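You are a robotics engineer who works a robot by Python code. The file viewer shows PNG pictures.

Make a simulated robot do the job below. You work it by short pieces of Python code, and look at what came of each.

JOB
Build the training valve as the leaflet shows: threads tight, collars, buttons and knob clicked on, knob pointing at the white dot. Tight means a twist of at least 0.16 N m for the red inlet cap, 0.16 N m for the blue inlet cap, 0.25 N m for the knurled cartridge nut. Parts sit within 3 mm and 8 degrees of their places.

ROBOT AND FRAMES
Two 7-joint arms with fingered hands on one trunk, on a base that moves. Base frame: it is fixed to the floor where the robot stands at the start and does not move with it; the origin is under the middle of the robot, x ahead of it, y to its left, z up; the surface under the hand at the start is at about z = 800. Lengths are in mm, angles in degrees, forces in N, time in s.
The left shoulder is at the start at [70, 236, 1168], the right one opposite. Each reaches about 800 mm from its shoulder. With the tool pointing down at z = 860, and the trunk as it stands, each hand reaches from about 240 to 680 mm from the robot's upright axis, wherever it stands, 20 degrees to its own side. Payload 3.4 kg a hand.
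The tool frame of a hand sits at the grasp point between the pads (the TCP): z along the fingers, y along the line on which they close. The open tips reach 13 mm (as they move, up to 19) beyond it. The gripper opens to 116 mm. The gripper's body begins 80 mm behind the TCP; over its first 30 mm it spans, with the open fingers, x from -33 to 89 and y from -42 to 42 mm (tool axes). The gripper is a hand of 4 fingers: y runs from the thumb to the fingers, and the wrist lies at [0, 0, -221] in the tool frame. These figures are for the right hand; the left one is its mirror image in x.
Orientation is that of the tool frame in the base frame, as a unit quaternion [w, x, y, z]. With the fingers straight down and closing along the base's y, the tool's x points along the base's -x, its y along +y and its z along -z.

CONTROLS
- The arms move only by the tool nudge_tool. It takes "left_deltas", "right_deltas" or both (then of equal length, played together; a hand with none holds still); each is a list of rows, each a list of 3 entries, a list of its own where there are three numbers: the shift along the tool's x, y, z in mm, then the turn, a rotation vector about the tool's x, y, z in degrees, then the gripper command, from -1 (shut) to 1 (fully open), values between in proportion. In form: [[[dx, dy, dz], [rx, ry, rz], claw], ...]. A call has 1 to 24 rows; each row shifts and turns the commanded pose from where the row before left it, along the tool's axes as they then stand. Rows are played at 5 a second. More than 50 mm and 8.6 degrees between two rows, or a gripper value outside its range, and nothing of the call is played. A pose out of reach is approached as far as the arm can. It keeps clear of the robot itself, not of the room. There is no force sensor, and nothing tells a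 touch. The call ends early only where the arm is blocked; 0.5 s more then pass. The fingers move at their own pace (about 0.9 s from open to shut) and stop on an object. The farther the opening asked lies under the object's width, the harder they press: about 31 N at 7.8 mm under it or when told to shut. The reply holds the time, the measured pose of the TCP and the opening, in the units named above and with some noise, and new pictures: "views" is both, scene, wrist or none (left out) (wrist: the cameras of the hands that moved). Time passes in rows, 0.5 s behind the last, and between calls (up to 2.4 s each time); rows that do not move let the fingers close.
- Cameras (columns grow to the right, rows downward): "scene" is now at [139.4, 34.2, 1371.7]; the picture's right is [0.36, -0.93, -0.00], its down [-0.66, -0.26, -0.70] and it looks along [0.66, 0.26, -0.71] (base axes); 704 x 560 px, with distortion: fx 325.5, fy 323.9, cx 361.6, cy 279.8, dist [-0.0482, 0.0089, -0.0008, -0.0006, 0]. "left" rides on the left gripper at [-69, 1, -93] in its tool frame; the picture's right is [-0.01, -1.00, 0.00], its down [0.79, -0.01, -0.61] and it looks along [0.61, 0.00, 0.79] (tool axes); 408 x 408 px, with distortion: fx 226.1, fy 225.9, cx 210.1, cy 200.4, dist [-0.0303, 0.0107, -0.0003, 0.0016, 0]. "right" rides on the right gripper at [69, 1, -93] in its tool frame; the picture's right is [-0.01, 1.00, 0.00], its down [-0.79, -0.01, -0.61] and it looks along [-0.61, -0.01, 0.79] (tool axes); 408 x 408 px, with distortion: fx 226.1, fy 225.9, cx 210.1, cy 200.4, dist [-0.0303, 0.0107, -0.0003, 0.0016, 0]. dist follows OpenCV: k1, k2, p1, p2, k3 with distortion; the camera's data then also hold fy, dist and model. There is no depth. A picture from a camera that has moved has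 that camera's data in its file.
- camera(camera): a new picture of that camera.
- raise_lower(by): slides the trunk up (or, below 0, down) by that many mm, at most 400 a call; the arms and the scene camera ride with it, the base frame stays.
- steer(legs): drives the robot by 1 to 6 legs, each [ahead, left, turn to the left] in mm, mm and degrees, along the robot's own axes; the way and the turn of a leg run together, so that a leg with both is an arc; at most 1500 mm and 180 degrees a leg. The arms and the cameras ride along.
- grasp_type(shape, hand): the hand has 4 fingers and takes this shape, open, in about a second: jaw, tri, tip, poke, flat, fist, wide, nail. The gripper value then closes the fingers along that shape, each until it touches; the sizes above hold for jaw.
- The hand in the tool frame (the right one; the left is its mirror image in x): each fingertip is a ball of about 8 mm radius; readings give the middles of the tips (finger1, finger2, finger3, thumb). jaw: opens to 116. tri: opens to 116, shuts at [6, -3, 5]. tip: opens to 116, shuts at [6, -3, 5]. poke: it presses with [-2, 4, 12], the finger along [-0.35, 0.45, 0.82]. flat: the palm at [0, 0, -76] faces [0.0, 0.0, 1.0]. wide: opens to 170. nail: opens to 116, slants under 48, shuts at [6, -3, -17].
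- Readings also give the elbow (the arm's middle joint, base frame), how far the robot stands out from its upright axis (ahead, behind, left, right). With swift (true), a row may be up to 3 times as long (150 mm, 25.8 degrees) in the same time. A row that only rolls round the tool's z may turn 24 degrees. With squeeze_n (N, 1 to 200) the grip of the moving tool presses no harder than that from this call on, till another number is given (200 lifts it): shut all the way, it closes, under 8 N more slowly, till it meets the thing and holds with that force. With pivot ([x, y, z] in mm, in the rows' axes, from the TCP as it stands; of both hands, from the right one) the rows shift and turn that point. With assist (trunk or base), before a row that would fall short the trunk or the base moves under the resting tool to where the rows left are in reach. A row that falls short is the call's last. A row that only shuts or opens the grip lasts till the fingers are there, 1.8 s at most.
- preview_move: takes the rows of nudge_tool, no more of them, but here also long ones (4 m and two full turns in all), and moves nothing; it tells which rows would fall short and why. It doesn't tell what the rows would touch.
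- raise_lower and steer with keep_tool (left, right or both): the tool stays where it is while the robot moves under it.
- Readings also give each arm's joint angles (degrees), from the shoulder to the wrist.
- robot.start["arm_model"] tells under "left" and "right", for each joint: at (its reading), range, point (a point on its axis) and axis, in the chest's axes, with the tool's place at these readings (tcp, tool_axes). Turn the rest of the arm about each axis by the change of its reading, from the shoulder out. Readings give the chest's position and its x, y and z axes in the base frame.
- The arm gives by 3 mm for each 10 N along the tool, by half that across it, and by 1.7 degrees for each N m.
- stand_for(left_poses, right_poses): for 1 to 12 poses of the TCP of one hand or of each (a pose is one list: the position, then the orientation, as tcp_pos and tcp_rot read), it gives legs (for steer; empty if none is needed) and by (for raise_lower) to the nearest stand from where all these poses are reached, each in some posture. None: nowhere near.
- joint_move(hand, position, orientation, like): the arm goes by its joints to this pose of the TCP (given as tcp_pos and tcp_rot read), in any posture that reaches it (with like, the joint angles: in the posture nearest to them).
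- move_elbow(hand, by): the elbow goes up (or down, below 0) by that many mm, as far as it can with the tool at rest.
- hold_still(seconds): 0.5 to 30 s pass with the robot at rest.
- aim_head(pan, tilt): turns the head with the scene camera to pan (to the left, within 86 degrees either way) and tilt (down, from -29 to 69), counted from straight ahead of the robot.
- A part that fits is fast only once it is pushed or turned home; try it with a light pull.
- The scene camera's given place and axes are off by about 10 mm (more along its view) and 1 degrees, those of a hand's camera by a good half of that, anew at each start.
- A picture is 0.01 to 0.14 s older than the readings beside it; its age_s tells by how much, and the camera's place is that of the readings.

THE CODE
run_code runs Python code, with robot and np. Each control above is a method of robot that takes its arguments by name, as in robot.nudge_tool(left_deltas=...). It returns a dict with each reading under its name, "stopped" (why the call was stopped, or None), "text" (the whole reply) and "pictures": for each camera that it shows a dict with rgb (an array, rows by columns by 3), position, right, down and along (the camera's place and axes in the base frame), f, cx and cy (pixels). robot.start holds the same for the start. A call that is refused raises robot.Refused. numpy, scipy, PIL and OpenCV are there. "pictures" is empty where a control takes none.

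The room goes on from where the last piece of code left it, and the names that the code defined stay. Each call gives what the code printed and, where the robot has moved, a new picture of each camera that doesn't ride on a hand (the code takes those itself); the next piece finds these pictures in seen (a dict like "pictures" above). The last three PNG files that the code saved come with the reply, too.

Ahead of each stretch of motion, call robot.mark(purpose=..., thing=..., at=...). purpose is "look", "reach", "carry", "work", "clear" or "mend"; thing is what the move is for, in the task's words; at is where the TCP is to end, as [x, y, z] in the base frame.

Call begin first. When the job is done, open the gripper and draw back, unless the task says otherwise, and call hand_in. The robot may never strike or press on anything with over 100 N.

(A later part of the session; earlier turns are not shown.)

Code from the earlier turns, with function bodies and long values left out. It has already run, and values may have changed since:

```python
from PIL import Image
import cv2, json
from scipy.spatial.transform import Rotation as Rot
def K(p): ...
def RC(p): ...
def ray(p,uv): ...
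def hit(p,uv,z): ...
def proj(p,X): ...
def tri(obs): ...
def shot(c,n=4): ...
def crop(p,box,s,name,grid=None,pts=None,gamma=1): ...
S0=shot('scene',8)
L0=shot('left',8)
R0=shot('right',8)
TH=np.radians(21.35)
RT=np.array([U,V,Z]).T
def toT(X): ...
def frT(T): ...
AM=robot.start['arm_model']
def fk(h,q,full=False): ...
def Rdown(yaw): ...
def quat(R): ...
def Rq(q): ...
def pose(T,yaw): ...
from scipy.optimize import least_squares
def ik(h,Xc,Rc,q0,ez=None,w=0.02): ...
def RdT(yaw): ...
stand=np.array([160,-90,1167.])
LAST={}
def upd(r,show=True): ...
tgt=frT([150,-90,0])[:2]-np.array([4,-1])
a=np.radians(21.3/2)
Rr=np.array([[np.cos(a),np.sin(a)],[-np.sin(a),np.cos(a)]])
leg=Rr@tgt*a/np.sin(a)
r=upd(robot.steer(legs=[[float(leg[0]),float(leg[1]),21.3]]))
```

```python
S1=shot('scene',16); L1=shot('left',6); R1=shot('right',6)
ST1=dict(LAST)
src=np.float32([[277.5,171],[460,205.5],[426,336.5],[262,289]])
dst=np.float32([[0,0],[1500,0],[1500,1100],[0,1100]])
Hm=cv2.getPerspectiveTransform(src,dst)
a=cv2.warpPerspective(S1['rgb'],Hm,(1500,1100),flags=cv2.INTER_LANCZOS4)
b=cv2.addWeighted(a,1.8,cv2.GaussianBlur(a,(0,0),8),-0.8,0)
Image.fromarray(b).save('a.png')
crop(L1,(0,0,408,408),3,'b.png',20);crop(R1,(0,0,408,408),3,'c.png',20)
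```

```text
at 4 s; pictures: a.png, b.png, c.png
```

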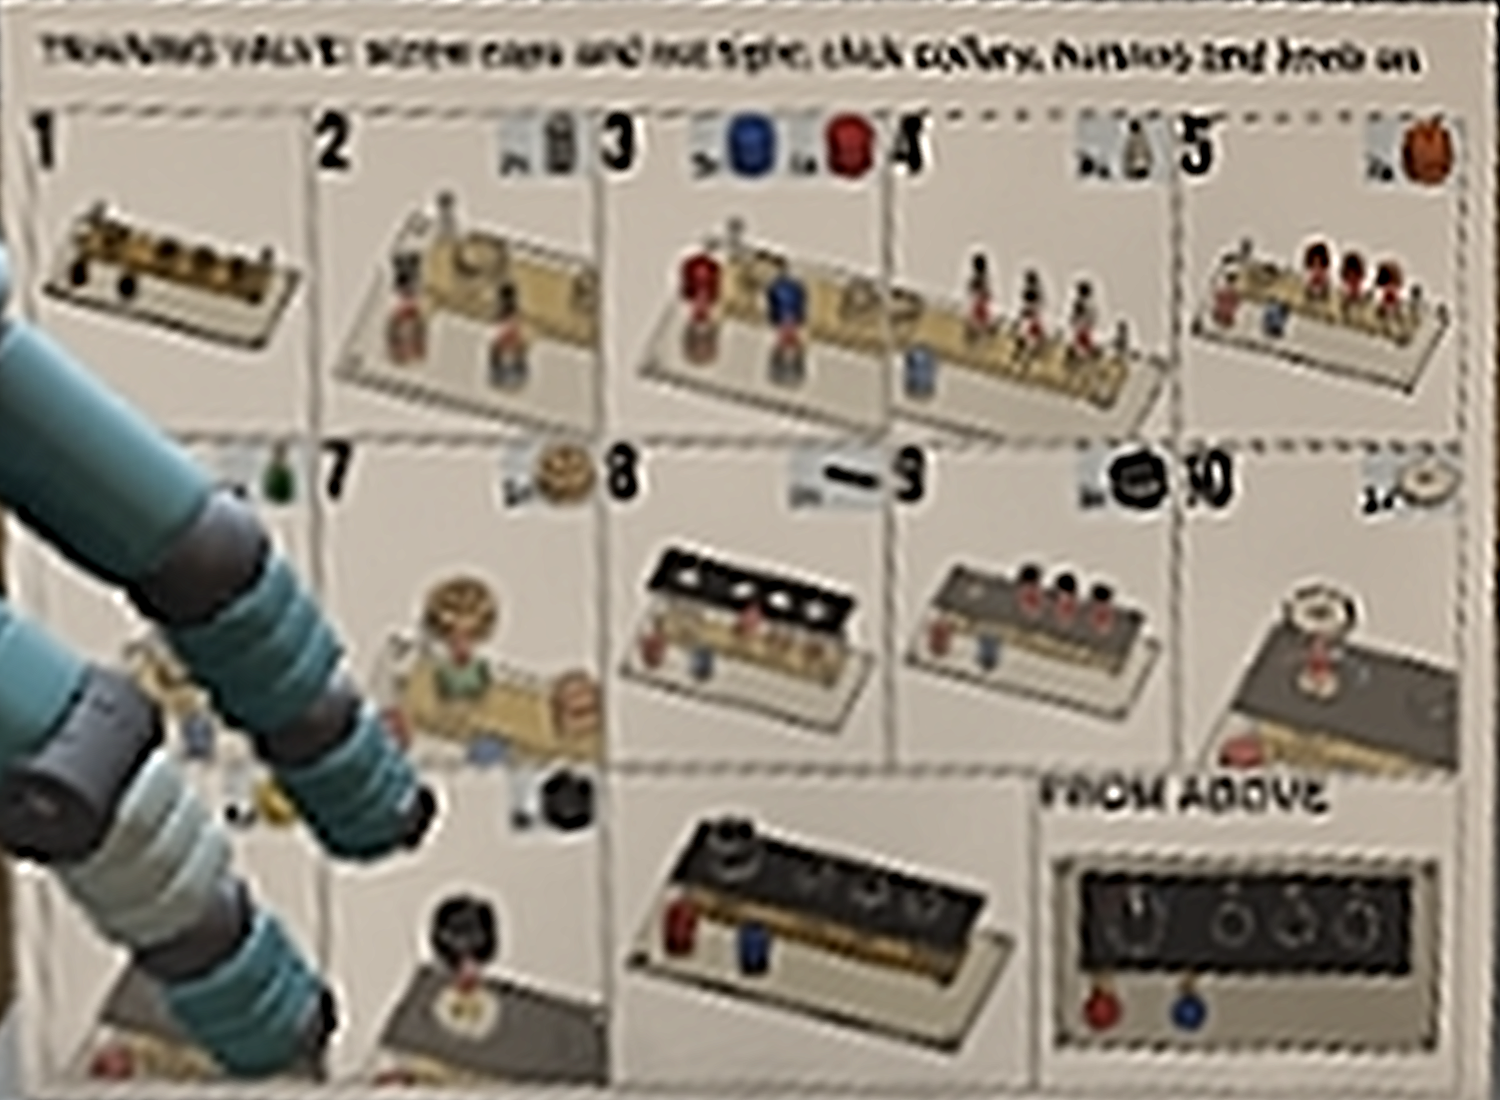

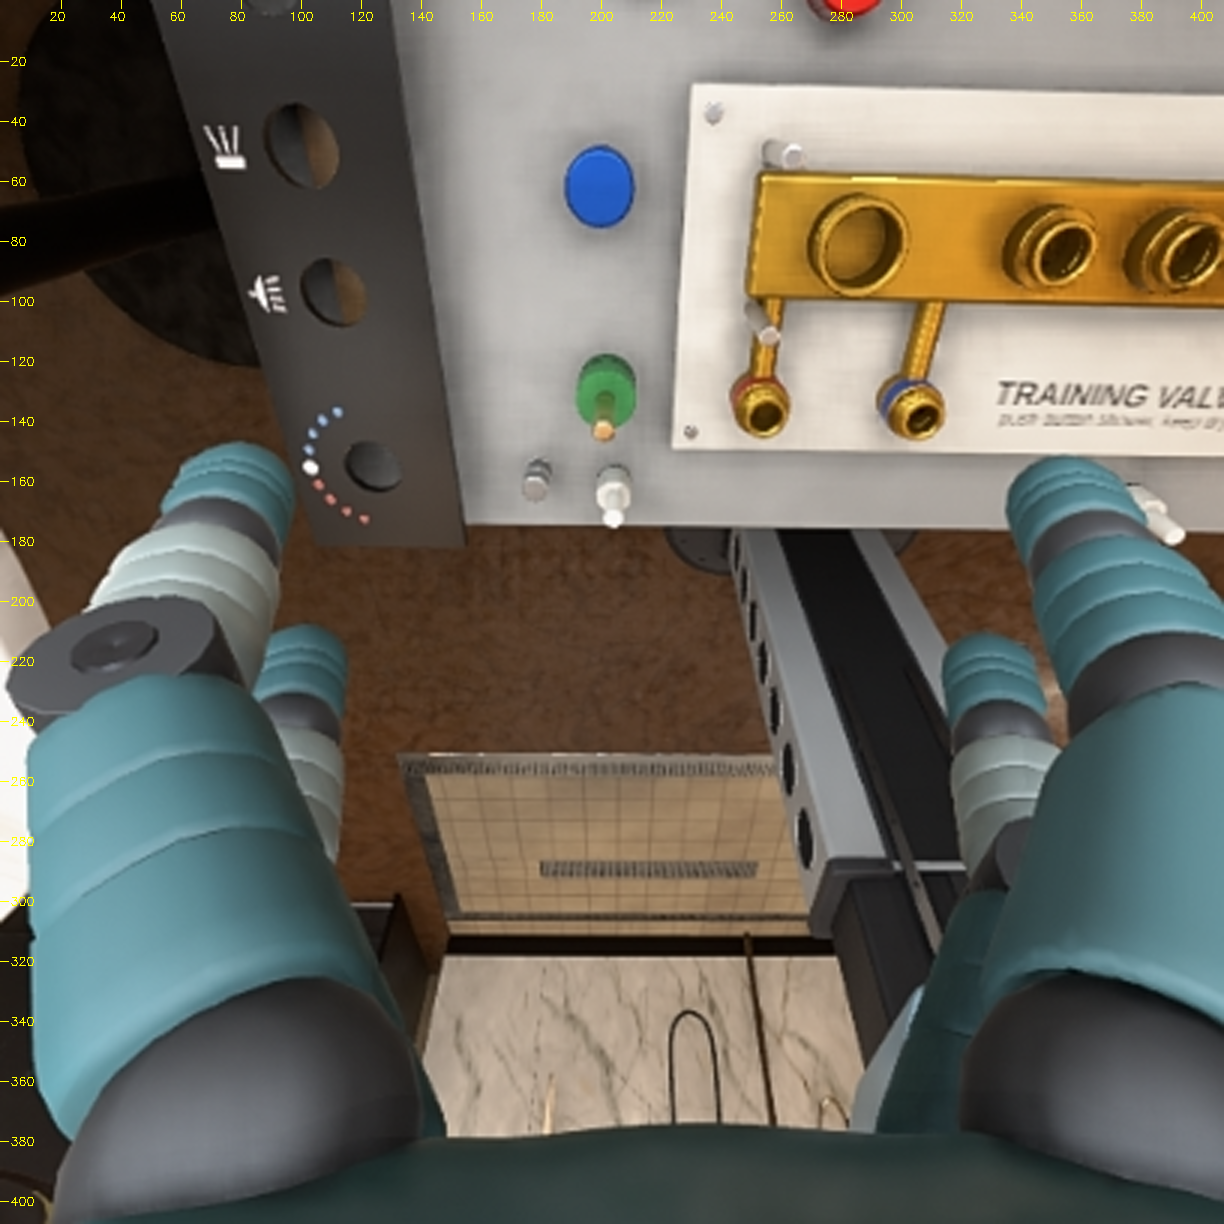

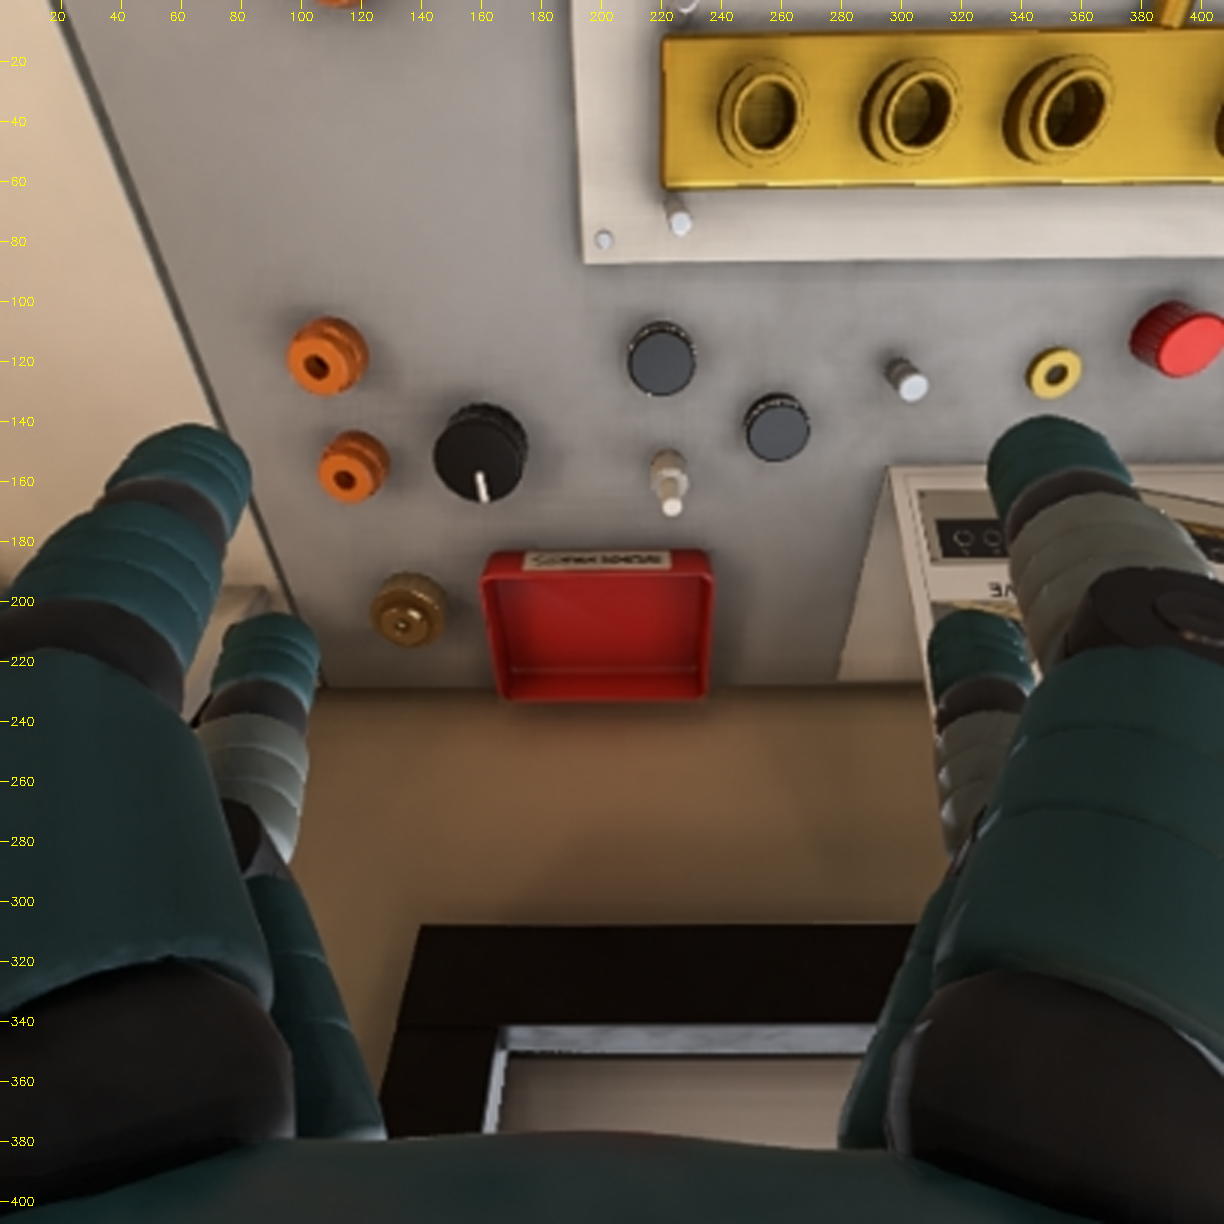

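```python
for i in range(3):
    p=robot.camera(camera='left')['pictures']['left']; print(p['position'],np.round(p['along'],4).tolist())
crop(S1,(205,305,405,470),7,'a.png',10)
crop(S1,(385,325,625,555),6,'b.png',10)
crop(L1,(160,15,408,190),6,'c.png',10)
```

```text
[ 489.6  401.2 1218.4] [-0.5639, -0.2267, -0.7942]
[ 489.6  401.2 1218.4] [-0.5639, -0.2267, -0.7942]
[ 489.6  401.2 1218.4] [-0.5639, -0.2267, -0.7942]
at 4 s; pictures: a.png, b.png, c.png
```

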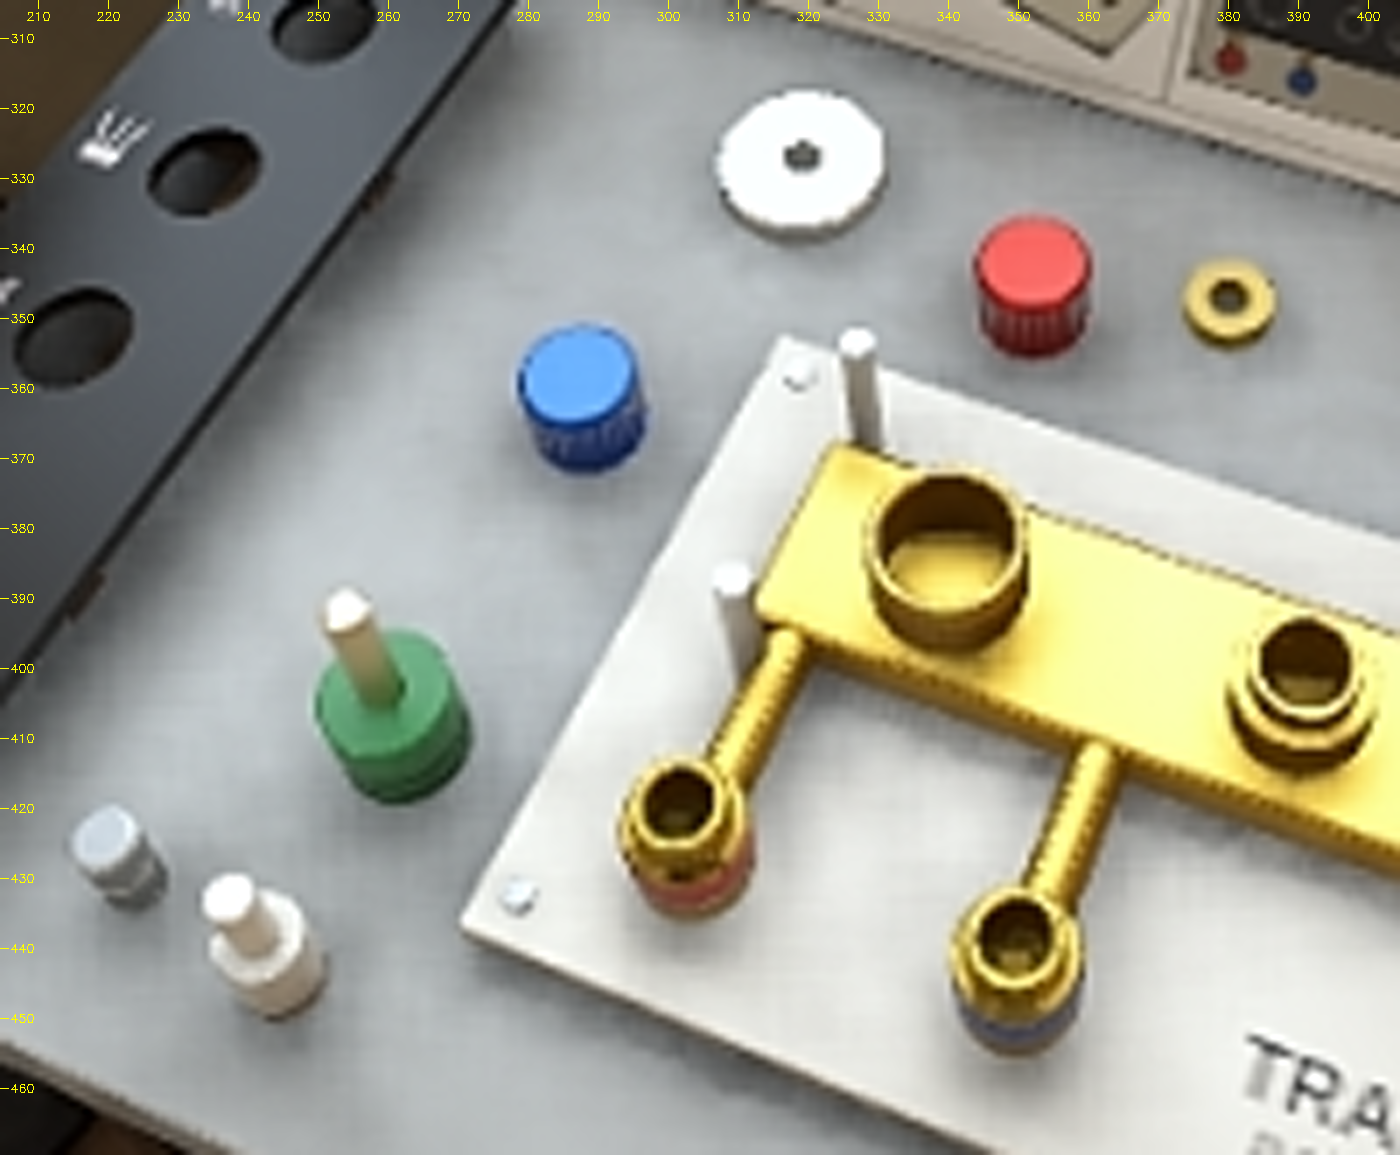

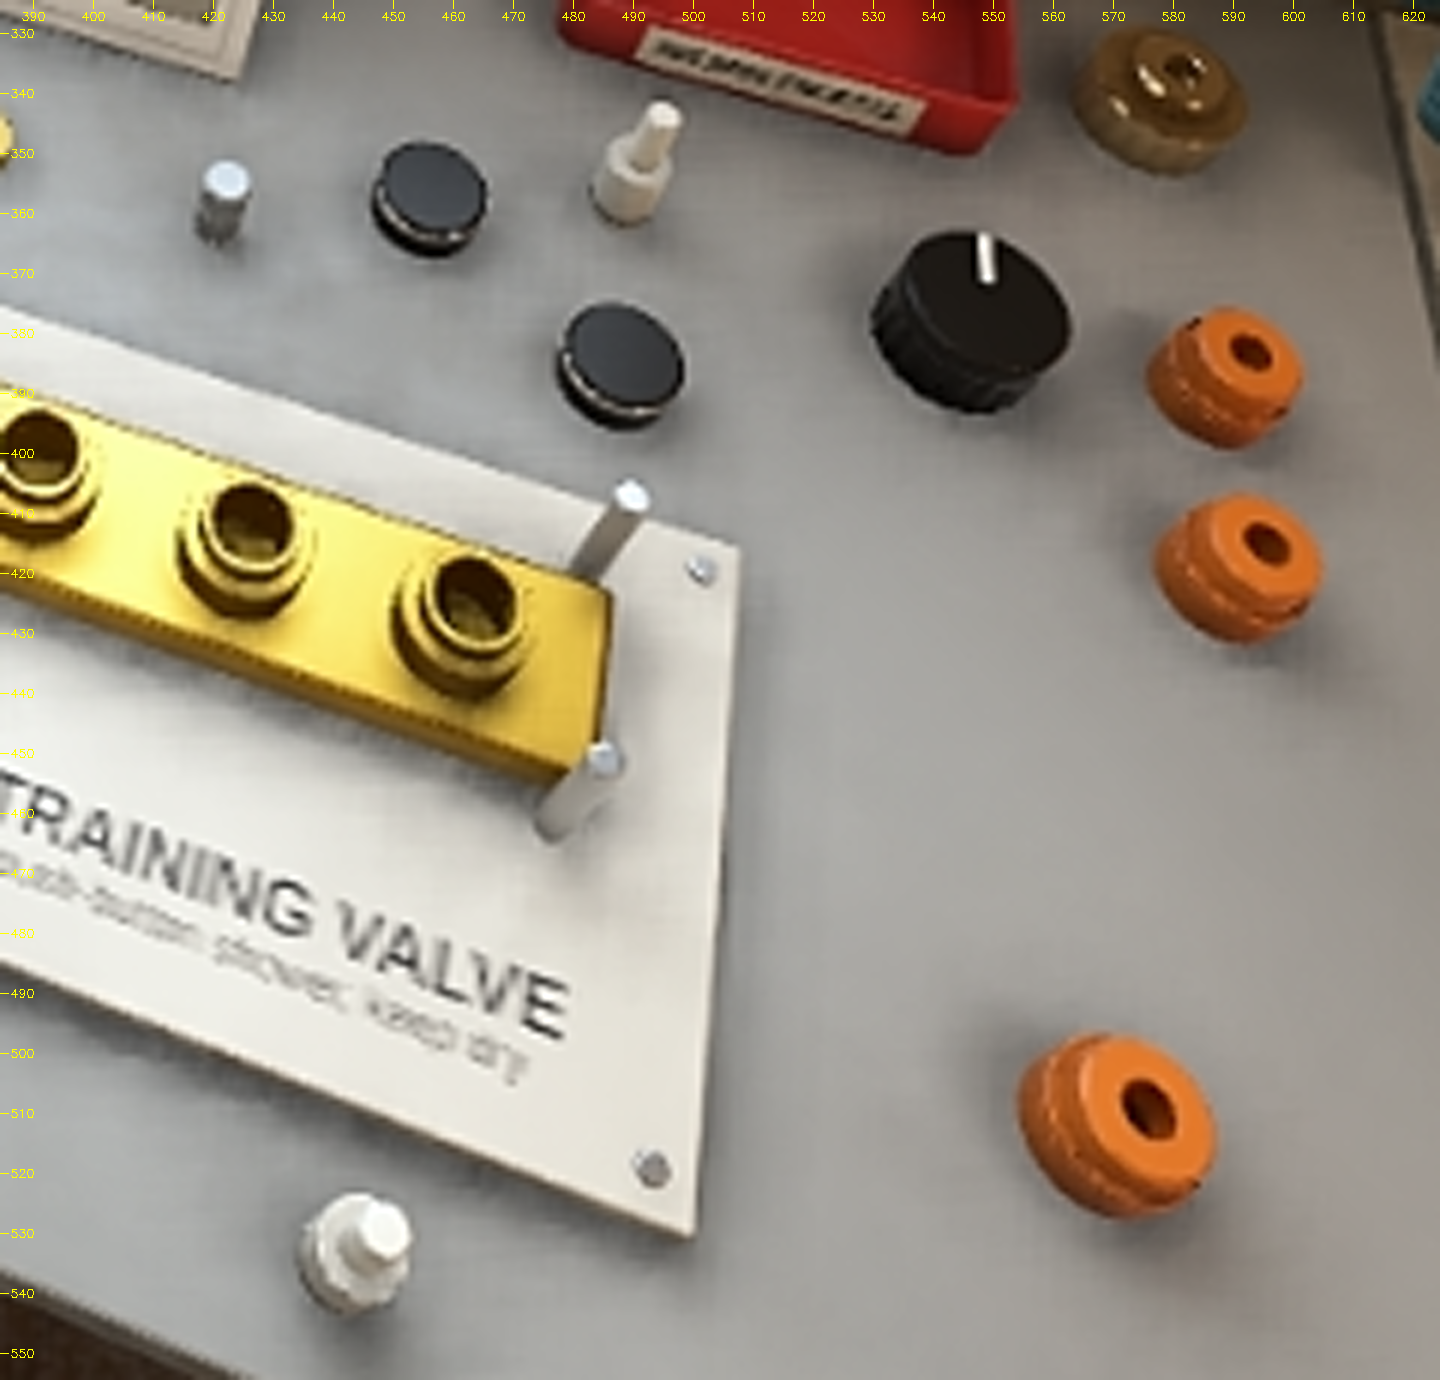

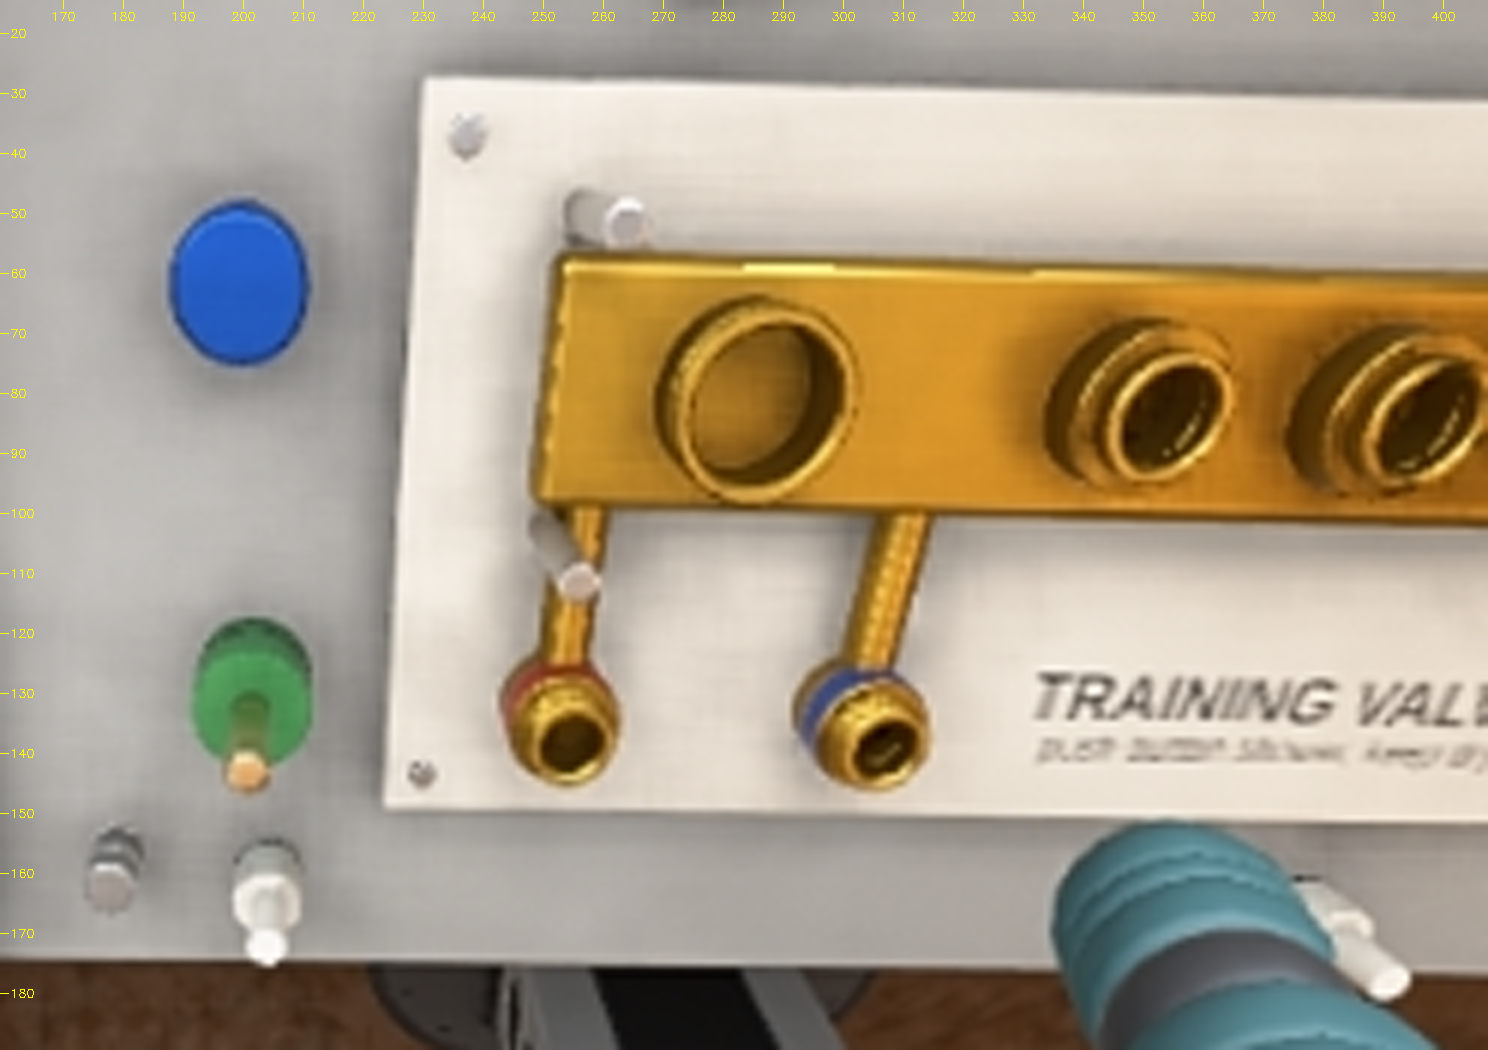

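```python
VIEWS={}
def addview(name,p,cam,st=1): VIEWS[name]=dict(p=p,cam=cam,st=st,obs={})
def addobs(name,x0,y0,s,d,sig=None):
    for k,(X,Y) in d.items(): VIEWS[name]['obs'][k]=(x0+X/s-.5,y0+Y/s-.5,sig or 0.4)
for n,p,c,st in [('S0',S0,'scene',0),('L0',L0,'left',0),('R0',R0,'right',0),('S1',S1,'scene',1),('L1',L1,'left',1),('R1',R1,'right',1)]: addview(n,p,c,st)
addobs('S1',205,305,7,dict(disc=(802,157),red=(1033,263),ring=(1229,297),blue=(579,375),green=(347,610),grey1=(103,840),white1=(228,897),bFL=(461,921),sFL=(517,894),bBL=(782,337),sBL=(799,372),pBL=(857,343),pFL=(733,580),big=(947,542),p1=(1306,665),inR=(679,803),inB=(1016,937)))
addobs('S1',385,325,6,dict(grey2=(227,180),btn1=(432,186),btn2=(622,357),white3=(664,118),nut=(1183,68),kline=(989,281),col1=(1251,353),col2=(1267,544),col3=(1149,1109),pBR=(631,496),pFR=(604,759),sBR=(700,568),sFR=(652,1167),bBR=(741,548),bFR=(694,1235),p2=(254,522),p3=(475,598),white2=(385,1228)))
addobs('L1',160,15,6,dict(blue=(239,286),green=(247,772),grey1=(111,888),white1=(266,946),bFL=(385,807),sFL=(422,773),bBL=(424,77),sBL=(467,135),pBL=(627,221),pFL=(578,582),big=(767,400),p1=(1169,416),p2=(1428,421),inR=(571,740),inB=(888,744),white2=(1388,979)))
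addobs('S0',100,250,5,dict(disc=(845,185),red=(1030,193),ring=(1158,188),blue=(745,342),green=(647,486),grey1=(513,700),white1=(626,682),bFL=(785,681),sFL=(818,648),bBL=(872,289),sBL=(892,304),pBL=(937,246),pFL=(907,396),big=(1038,346),p1=(1285,340),inR=(914,535),inB=(1160,536),grey2=(1353,157)))
addobs('S0',350,200,5,dict(btn1=(242,377),btn2=(401,441),btn3=(1092,918),white3=(382,283),nut=(688,185),kline=(611,335),col1=(774,331),col3=(850,748),pBR=(440,494),pFR=(474,642),sBR=(492,553),sFR=(577,893),bBR=(512,537),bFR=(614,924),p2=(197,587),p3=(357,586),white2=(432,955)))
addobs('L0',0,0,3,dict(blue=(344,109),green=(450,388),grey1=(448,484),white1=(529,487),bFL=(583,385),sFL=(594,359),pFL=(586,192),inR=(648,298),inB=(852,218)))
addobs('R1',0,0,3,dict(col2=(317,367),col1=(345,480),nut=(402,625),kline=(480,473),btn2=(661,364),btn1=(777,432),white3=(672,506),grey2=(913,386),ring=(1056,374),red=(1185,346),pBR=(681,223),sBR=(604,239),bBR=(585,264),p3=(766,115),p2=(922,113),p1=(1075,112)))
addobs('R0',0,0,2,dict(btn3=(278,288),col3=(398,335),col2=(423,484),col1=(443,521),nut=(483,575),white2=(630,110),bFR=(496,203),sFR=(516,214),bBR=(553,396),sBR=(562,387),pFR=(607,319),pBR=(620,400),kline=(516,504)),0.6)
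CAL={c:np.zeros(6) for c in ['scene','left','right']}
STO={}
def corr(p,cam,d=None,cal=None,so=None):
    c=CAL[cam] if cal is None else cal
    R=RC(p); o=np.array(p['position'],float)
    o=o+R@c[:3]; R=R@Rot.from_rotvec(np.radians(c[3:])).as_matrix()
    if d is not None:
        o=o+d[:3]; R=Rot.from_rotvec(np.radians(d[3:])).as_matrix()@R
    if so is not None:
        Rz=Rot.from_euler('z',so[2],degrees=True).as_matrix(); o=Rz@o+np.array([so[0],so[1],0]); R=Rz@R
    q=dict(p);q['position']=o;q['right'],q['down'],q['along']=R.T; return q
PT={};VD={}
GROUPS=[['bFL','bFR','bBL','bBR'],['sFL','sFR','sBL','sBR'],['pFL','pFR','pBL','pBR'],['p1','p2','p3'],['inR','inB'],['red','blue'],['grey1','grey2'],['white1','white2','white3'],['col1','col2','col3'],['btn1','btn2','btn3']]
def BA(sp=0.6,sr=0.12,verbose=True):
    global STO
    cnt={}
    for v in VIEWS.values():
        for k in v['obs']: cnt[k]=cnt.get(k,0)+1
    names=[k for k in cnt if cnt[k]>=2]; vn=list(VIEWS); cams=list(CAL); sts=sorted({v['st'] for v in VIEWS.values()}-{1})
    for k in names:
        if k not in PT: PT[k]=tri([(corr(v['p'],v['cam']),np.array(v['obs'][k][:2])) for v in VIEWS.values() if k in v['obs']])[0]
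    x0=np.concatenate([np.concatenate([CAL[c] for c in cams]),np.concatenate([VD.get(n,np.zeros(6)) for n in vn]),np.concatenate([STO.get(s,np.zeros(3)) for s in sts]),np.concatenate([PT[k] for k in names])])
    def un(x):
        i=0;cal={};vd={};so={}
        for c in cams: cal[c]=x[i:i+6];i+=6
        for n in vn: vd[n]=x[i:i+6];i+=6
        for s in sts: so[s]=x[i:i+3];i+=3
        return cal,vd,so,dict(zip(names,x[i:].reshape(-1,3)))
    def f(x,rep=False):
        cal,vd,so,pt=un(x);e=[]
        for n in vn:
            v=VIEWS[n];ks=[k for k in v['obs'] if k in pt]
            if ks:
                q=corr(v['p'],v['cam'],vd[n],cal[v['cam']],so.get(v['st']))
                o=np.array([v['obs'][k] for k in ks]);d=proj(q,[pt[k] for k in ks])-o[:,:2]
                e+=list((d/o[:,2:]).ravel())
                if rep: print(n,'rms %.2f'%np.sqrt((d**2).mean()),'vd',np.round(vd[n],2).tolist(),{k:np.round(dd,1).tolist() for k,dd in zip(ks,d) if np.abs(dd).max()>1.2})
            e+=list(vd[n][:3]/sp)+list(vd[n][3:]/sr)
        for c in cams:
            s=(7,0.7) if c=='scene' else (4,0.4)
            e+=list(cal[c][:3]/s[0])+list(cal[c][3:]/s[1])
        for s in sts: e+=list(so[s]/np.array([2,2,.15]))
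        for g in GROUPS:
            zs=np.array([pt[k][2] for k in g if k in pt])
            if len(zs): e+=list((zs-zs.mean())/0.2)
        return np.array(e)
    s=least_squares(f,x0,loss='soft_l1',f_scale=2,x_scale='jac',max_nfev=30)
    cal,vd,so,pt=un(s.x);CAL.update(cal);VD.update(vd);STO=so;PT.update(pt)
    if verbose:
        f(s.x,True)
        cov=np.linalg.inv(s.jac.T@s.jac);sd=np.sqrt(np.diag(cov))
        for i,c in enumerate(cams): print(c,np.round(CAL[c],2).tolist(),'sd',np.round(sd[6*i:6*i+6],2).tolist())
        print(so)
def cv_(n):
    v=VIEWS[n];return corr(v['p'],v['cam'],VD.get(n),None,STO.get(v['st']))
BA()
for k in PT: print(k,toT(PT[k]))
```

```text
S0 rms 0.21 vd [-0.29, -0.19, 0.32, -0.03, 0.03, -0.04] {}
L0 rms 0.14 vd [0.01, -0.05, 0.21, -0.0, 0.03, -0.01] {}
R0 rms 0.34 vd [0.25, 0.21, -0.07, 0.03, -0.05, 0.0] {}
S1 rms 0.24 vd [0.18, 0.26, -0.33, 0.03, -0.03, 0.03] {}
L1 rms 0.16 vd [-0.01, 0.08, -0.19, 0.0, -0.05, 0.03] {}
R1 rms 0.20 vd [-0.14, -0.31, 0.06, -0.05, 0.02, -0.01] {}
scene [0.1, 5.06, -1.7, 0.23, 0.81, -0.04] sd [3.06, 2.98, 3.59, 0.18, 0.24, 0.22]
left [-0.9, -0.37, -1.46, 0.25, 0.38, -0.06] sd [2.91, 2.9, 2.82, 0.28, 0.23, 0.24]
right [-0.84, 0.47, 0.61, -0.09, -0.08, 0.1] sd [3.29, 2.86, 2.79, 0.22, 0.25, 0.25]
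{0: array([-0.3, -0.4,  0. ])}
disc [674.2 189.6 809.7]
red [652.   97.5 826.6]
ring [672.2  40.7 809.9]
blue [566.  209.1 826.6]
green [459.8 206.7 878.9]
grey1 [400.8 252.3 831.4]
white1 [394.8 202.7 857.3]
bFL [419.9 164.7 811. ]
sFL [431.4 153.9 813.4]
bBL [608.6 164.6 811. ]
sBL [597.4 153.5 813.4]
pBL [583.  123.2 869.1]
pFL [506.3 123.7 869.1]
big [545.2  79.7 850.7]
p1 [544.  -19.5 855.2]
inR [457.2 115.8 849. ]
inB [457.   25.4 849. ]
grey2 [671.3 -51.3 831.5]
btn1 [ 704.9 -121.2  816.4]
btn2 [ 661.7 -192.5  816.4]
btn3 [ 414.1 -414.9  816.4]
white3 [ 731.4 -187.5  857.3]
nut [ 839.3 -376.7  834.2]
kline [ 720.8 -303.5  832.8]
col1 [ 725.2 -389.1  829.9]
col3 [ 481.7 -339.8  829.9]
pBR [ 582.7 -186.8  869.1]
pFR [ 506.1 -186.8  869.1]
sBR [ 597.1 -223.1  813.4]
sFR [ 430.5 -223.1  813.4]
bBR [ 608.9 -234.6  811. ]
bFR [ 419.1 -235.   811. ]
p2 [544.  -84.7 855.2]
p3 [ 544.1 -150.3  855.2]
white2 [ 385.5 -152.4  857.3]
col2 [ 655.5 -386.4  829.9]
at 4 s; pictures: none, as the robot has not moved
```

```python
def circ(c,r,n=48):
    a=np.linspace(0,2*np.pi,n,endpoint=False); return np.array(c)+r*np.c_[np.cos(a),np.sin(a),0*a]
def rimpts(p,cands):
    g=p['rgb'].astype(float).mean(2);out=[]
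    for (x,y) in cands:
        row=g[y,x-14:x+14]; d=np.diff(row); i=np.argmin(d); out.append((x-14+i+.5,y))
    return out
r0=rimpts(S0,[(88,212),(95,230),(94,250),(87,270),(73,290),(57,310),(38,330)])
r1=rimpts(S1,[(170,190),(180,205),(183,225),(180,250),(168,275),(150,298),(125,320),(95,342),(55,365)])
print(r0,r1)
def f(x):
    return [np.linalg.norm(hit(cv_(n),uv,x[2])[:2]-x[:2])-x[3] for n,l in [('S0',r0),('S1',r1)] for uv in l]
s=least_squares(f,[100,950,1000,400]);print(toT([*s.x[:2],s.x[2]]),s.x[3],s.fun)
# table plane height from its front edge seen in two cameras
for z in [798,800,802,804]:
    print(z,[toT(hit(cv_(n),uv,z))[0].round(1) for n,uv in [('L1',(160+300/6-.5,15+962/6-.5)),('L1',(160+900/6-.5,15+968/6-.5)),('S0',(100+600/5-.5,250+866/5-.5)),('S1',(205+100/7-.5,305+1085/7-.5)),('R1',(250,228.5)),('S0',(390,225.5))]])
def ov(n,box,s,name,circles,gamma=1):
    q=cv_(n) if isinstance(n,str) else n
    pts=np.concatenate([proj(q,circ(c,r,40)) for c,r in circles])
    return crop(q,box,s,name,10,pts,gamma)
def at(k,z): return [PT[k][0],PT[k][1],z]
C=[(PT['grey1'],7),(at('grey1',802),7),(PT['white1'],5.5),(at('white1',832),10),(at('white1',802),10),(PT['green'],5),(at('green',832),16),(at('green',802),16),(PT['blue'],16),(at('blue',802),16),(PT['red'],16),(at('red',802),16),(PT['inR'],8),(PT['inR'],11),(PT['inB'],8),(PT['big'],17),(PT['big'],20),(PT['p1'],11),(PT['p1'],14),(PT['disc'],25),(PT['ring'],13)]
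ov('S1',(205,305,405,470),7,'a.png',C);ov('L1',(160,15,408,190),6,'b.png',C)
```

```text
[(np.float64(89.5), 212), (np.float64(95.5), 230), (np.float64(93.5), 250), (np.float64(85.5), 270), (np.float64(73.5), 290), (np.float64(57.5), 310), (np.float64(39.5), 330)] [(np.float64(171.5), 190), (np.float64(177.5), 205), (np.float64(182.5), 225), (np.float64(175.5), 250), (np.float64(159.5), 275), (np.float64(139.5), 298), (np.float64(115.5), 320), (np.float64(87.5), 342), (np.float64(52.5), 365)]
[464.3 856.9 977.8] 400.9871618729929 [-0.9 -0.2  0.9  1.3  1.6  0.3  0.   4.7 -6.  -0.9  0.6  0.3  0.5 -0.1 -0.4 -1.9]
798 [np.float64(353.6), np.float64(352.5), np.float64(355.8), np.float64(355.8), np.float64(938.8), np.float64(939.2)]
800 [np.float64(354.8), np.float64(353.7), np.float64(355.1), np.float64(355.6), np.float64(936.9), np.float64(936.4)]
802 [np.float64(356.0), np.float64(354.9), np.float64(354.3), np.float64(355.3), np.float64(934.9), np.float64(933.6)]
804 [np.float64(357.1), np.float64(356.1), np.float64(353.5), np.float64(355.1), np.float64(932.9), np.float64(930.8)]
at 4 s; pictures: a.png, b.png
```

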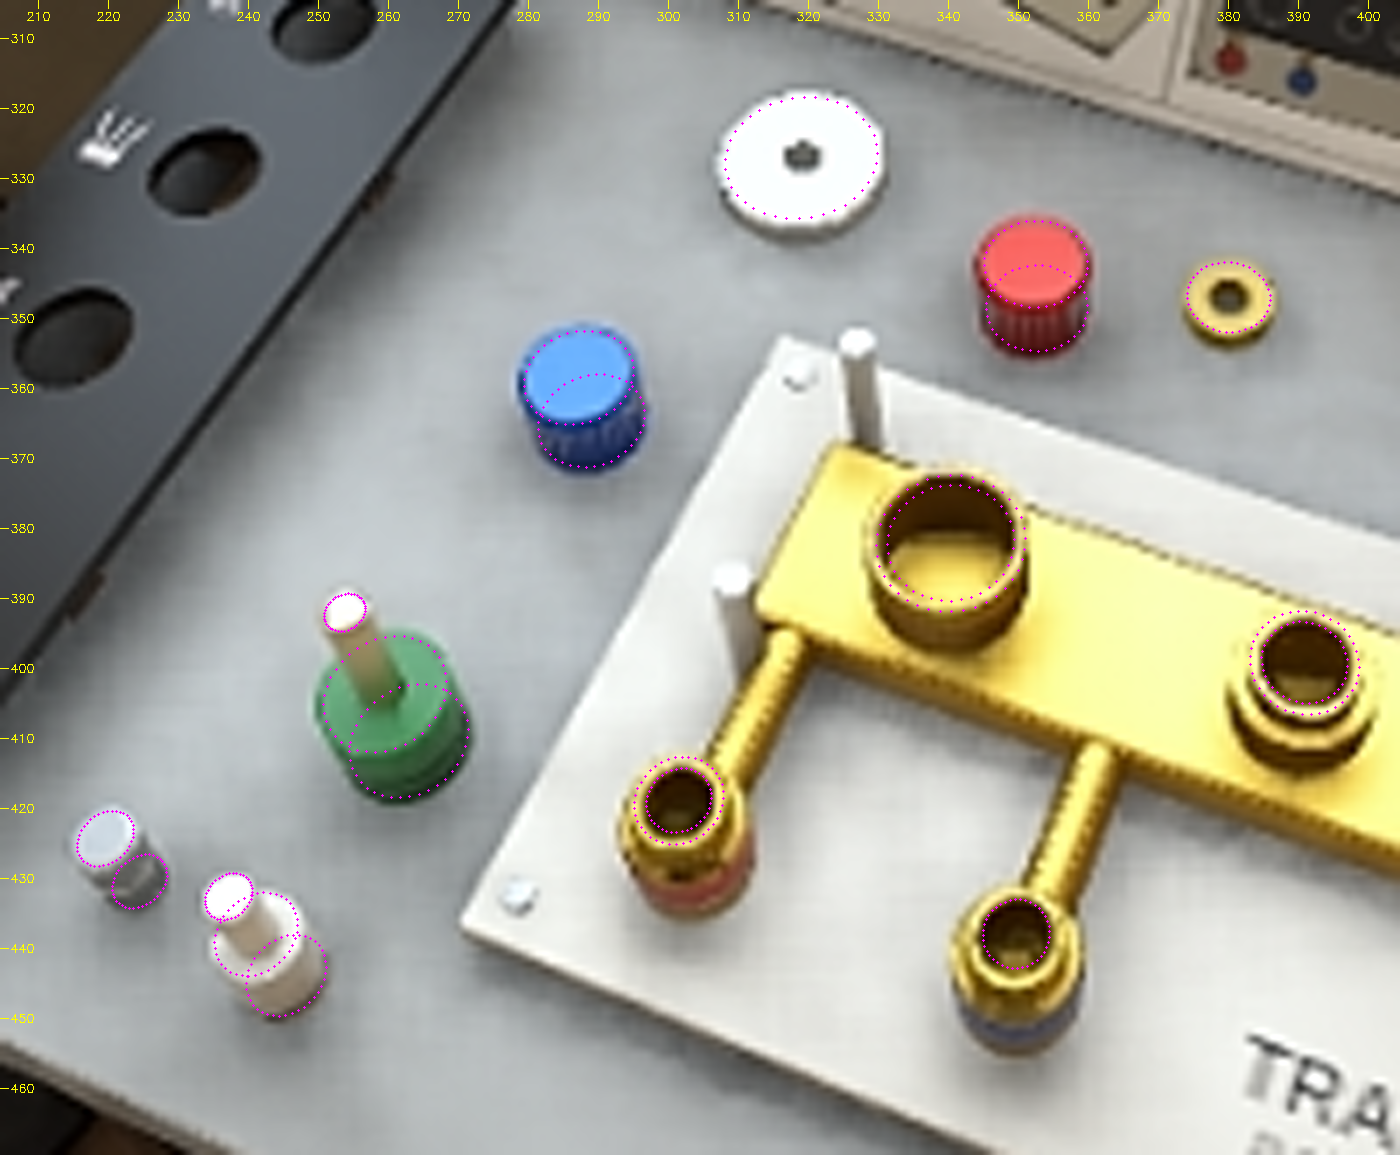

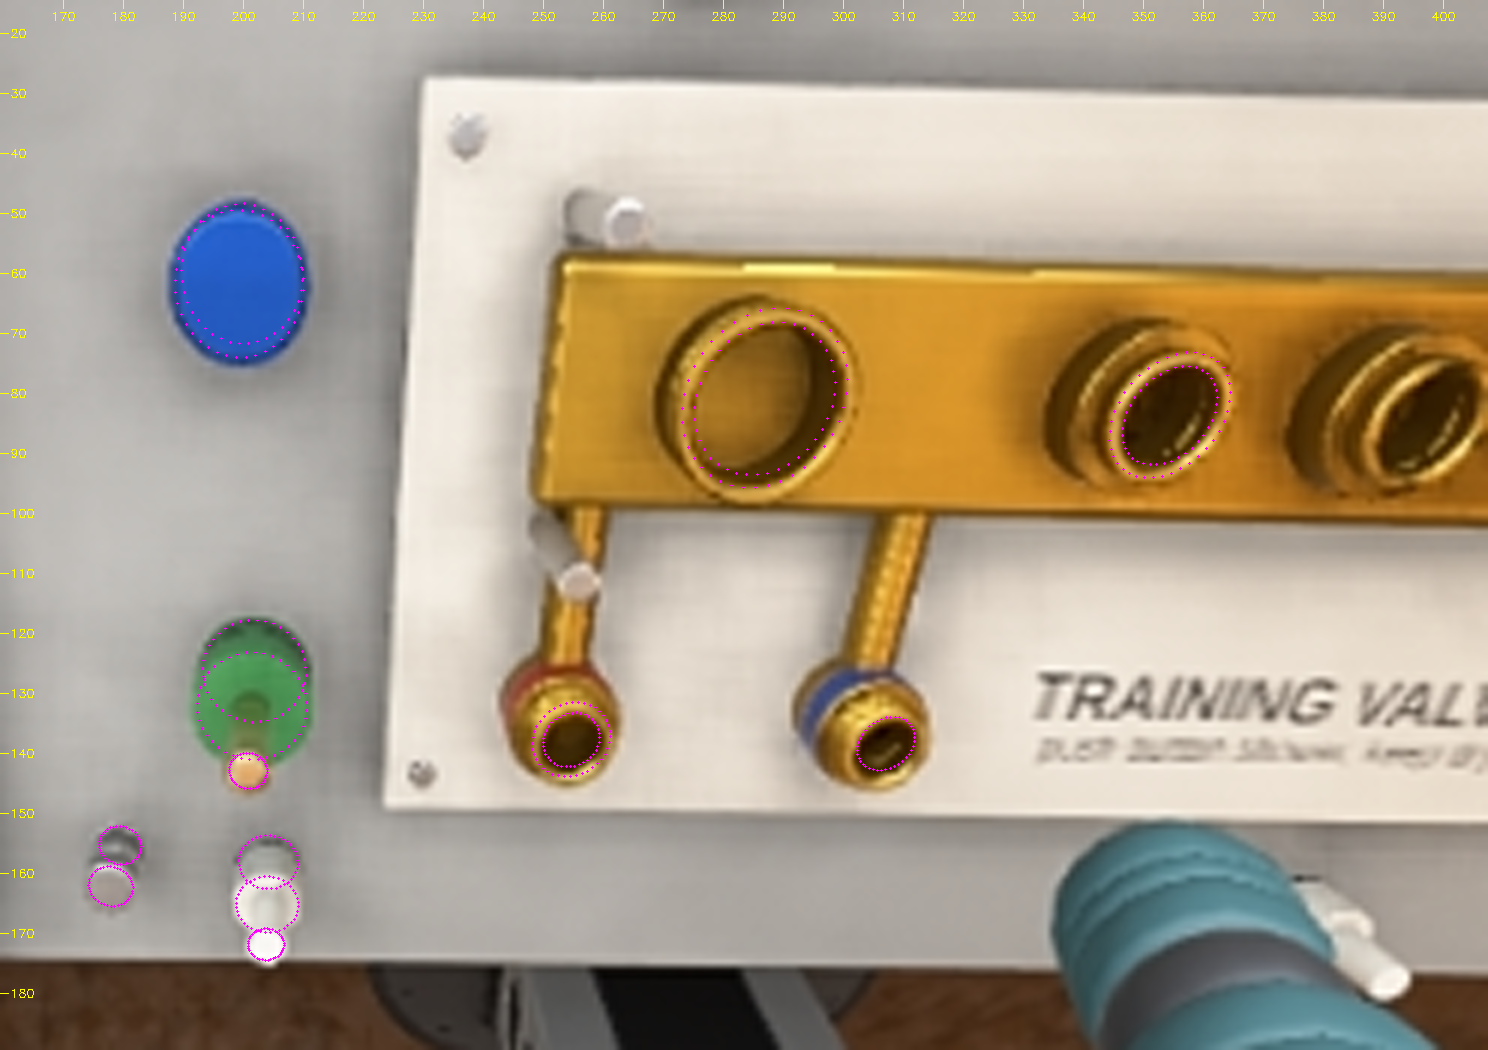

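```python
def s2R(s):
    return RT@Rot.from_rotvec(np.radians([s[4],s[5],0])).as_matrix()@RdT(s[3])
def meas(h,yawref=None):
    Rm=RT.T@Rq(LAST[h+'_tcp_rot']); zt=-Rm[:,2]
    ax=np.cross([0,0,1],zt); n=np.linalg.norm(ax); tv=ax/n*np.arctan2(n,zt[2]) if n>1e-9 else np.zeros(3)
    R0=Rot.from_rotvec(-tv).as_matrix()@Rm
    yaw=np.degrees(np.arctan2(-R0[0,1],R0[1,1]))
    if yawref is None: yawref=CMD[h][3] if h in CMD else 0
    yaw=yawref+(yaw-yawref+180)%360-180
    return np.array([*toT(LAST[h+'_tcp_pos']),yaw,*np.degrees(tv[:2])])
CMD={}
for h in ['left','right']: CMD[h]=np.array([*meas(h),116.])
def sync(h,a=1.0): CMD[h][:6]+=a*(meas(h)-CMD[h][:6])
KEYS=dict(u=0,v=1,z=2,yaw=3,tu=4,tv=5,w=6)
def ease(x): x=np.clip(x,0,1); return 0.5-0.5*np.cos(np.pi*x)
def plan(h,segs,s0=None):
    """segs: dicts with targets (u,v,z,yaw,tu,tv,w or p), n rows, ov = rows of overlap with the segment before, lin"""
    s0=(CMD[h] if s0 is None else s0).copy(); cur=s0.copy(); t=0; parts=[]; T=0
    for g in segs:
        nx=cur.copy()
        if 'p' in g: nx[:len(g['p'])]=g['p']
        for k,i in KEYS.items():
            if k in g: nx[i]=g[k]
            if 'd'+k in g: nx[i]=cur[i]+g['d'+k]
        d=nx-cur
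        n=g.get('n') or int(max(2,np.ceil(np.linalg.norm(d[:3])/26),np.ceil(np.linalg.norm(d[3:6])/5.2)))
        t0=max(0,t-g.get('ov',0)); parts.append((t0,n,d,g.get('lin',False))); t=t0+n; T=max(T,t); cur=nx
    return [s0]+[s0+sum(d*(np.clip((i-t0)/n,0,1) if lin else ease((i-t0)/n)) for t0,n,d,lin in parts) for i in range(1,T+1)]
def rows(S):
    out=[]
    for a,b in zip(S[:-1],S[1:]):
        Ra,Rb=s2R(a),s2R(b)
        out.append([[float(x) for x in Ra.T@(frT(b[:3])-frT(a[:3]))],[float(x) for x in np.degrees(Rot.from_matrix(Ra.T@Rb).as_rotvec())],float(np.clip(b[6]/58-1,-1,1))])
    return out
def prev(h,segs):
    Rw=rows(plan(h,segs)); print(len(Rw),'rows; max',max(np.linalg.norm(r[0]) for r in Rw).round(1),max(np.linalg.norm(r[1]) for r in Rw).round(1))
    print(robot.preview_move(**{h+'_deltas':Rw[:24]})['text'])
def go(h,segs,sq=None,show=True,other=None,**kw):
    PL={h:plan(h,segs)}
    if other:
        o='left' if h=='right' else 'right'; PL[o]=plan(o,other)
        n=max(len(x) for x in PL.values())
        for k in PL: PL[k]=PL[k]+[PL[k][-1]]*(n-len(PL[k]))
    n=len(PL[h])-1
    if sq is not None: kw['squeeze_n']=sq
    for i in range(0,n,24):
        r=robot.nudge_tool(**{k+'_deltas':rows(S[i:i+25]) for k,S in PL.items()},**kw)
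        upd(r,False)
        for k,S in PL.items(): CMD[k]=S[min(i+24,n)].copy()
        if r['stopped']:
            print('STOPPED',r['stopped']); print(r['text']); break
    if show:
        for k in PL: st(k)
    return r
def st(h):
    m=meas(h)
    print(h,'t=%.1f'%LAST['time_s'],'at',np.round(m,2).tolist(),'err',np.round(m-CMD[h][:6],2).tolist(),'w',LAST[h+'_gripper_width'],'q',LAST[h+'_joint angles'],'el',toT(LAST[h+'_elbow']).round().tolist(),'chest z',LAST['chest position'][2])
    print('   tips',LAST[h+'_fingertips'])
def mark(purpose,thing,T): robot.mark(purpose=purpose,thing=thing,at=[float(x) for x in frT(T[:3])])
def shape(h,s):
    r=upd(robot.grasp_type(shape=s,hand=h),False); CMD[h][6]=116; st(h); return r
def look(h,name,n=4):
    p=shot(h,n); addview(name,p,h,CURST); VIEWS[name]['tcp']=(np.array(LAST[h+'_tcp_pos']),Rq(LAST[h+'_tcp_rot'])); return p
CURST=1
mark('reach','grey inlet insert',[415,248,895])
shape('left','tri')
sg=[dict(p=[415,248,895],yaw=-70,tu=0,tv=0,w=50,n=14)]
prev('left',sg)
```

```text
left t=4.5 at [535.69, 192.91, 1126.7, -0.26, -0.11, 0.02] err [1.04, 0.45, -0.1, 0.0, 0.02, 0.11] w 115.9 q [81.3, 67.6, -54.8, 118.7, 100.7, -115.2, 142.5] el [346.0, 393.0, 1216.0] chest z 1216.3
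   tips [[-18.5, 66.1, 5.1], [19.4, 65.1, 5.3], [19.1, -65.7, 4.6], [-19.5, -66.2, 5.5]]
14 rows; max 29.7 7.8
every row is in reach
left fingertips at the last pose, as now bent (base frame): [[358.0, 411.0, 890.0], [332.0, 439.0, 890.0], [233.0, 352.0, 890.0], [259.0, 323.0, 890.0]]
at 5 s; pictures: scene
```

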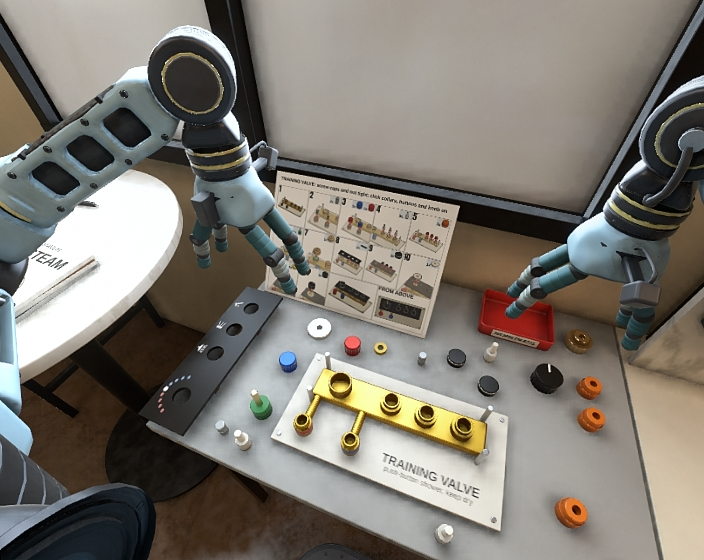

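```python
mark('reach','grey inlet insert',[412,249,900])
r=go('left',[dict(p=[412,249,900],yaw=-70,tu=0,tv=0,w=50,n=14)])
L2=look('left','L2')
crop(L2,(0,0,408,408),3,'a.png',20,pts=proj(cv_('L2'),[PT[k] for k in ['grey1','white1','green','blue']]))
```

```text
left t=8.5 at [411.09, 249.35, 901.3, -69.87, 0.0, 0.16] err [-0.91, 0.35, 1.3, 0.13, 0.0, 0.16] w 49.5 q [53.2, 104.0, -80.1, 143.6, 73.4, -68.0, 63.9] el [188.0, 419.0, 1246.0] chest z 1217.2
   tips [[-18.7, 32.9, 4.2], [19.4, 32.9, 4.3], [19.0, -32.7, 5.2], [-19.0, -33.4, 4.4]]
at 8 s; pictures: scene, a.png
```

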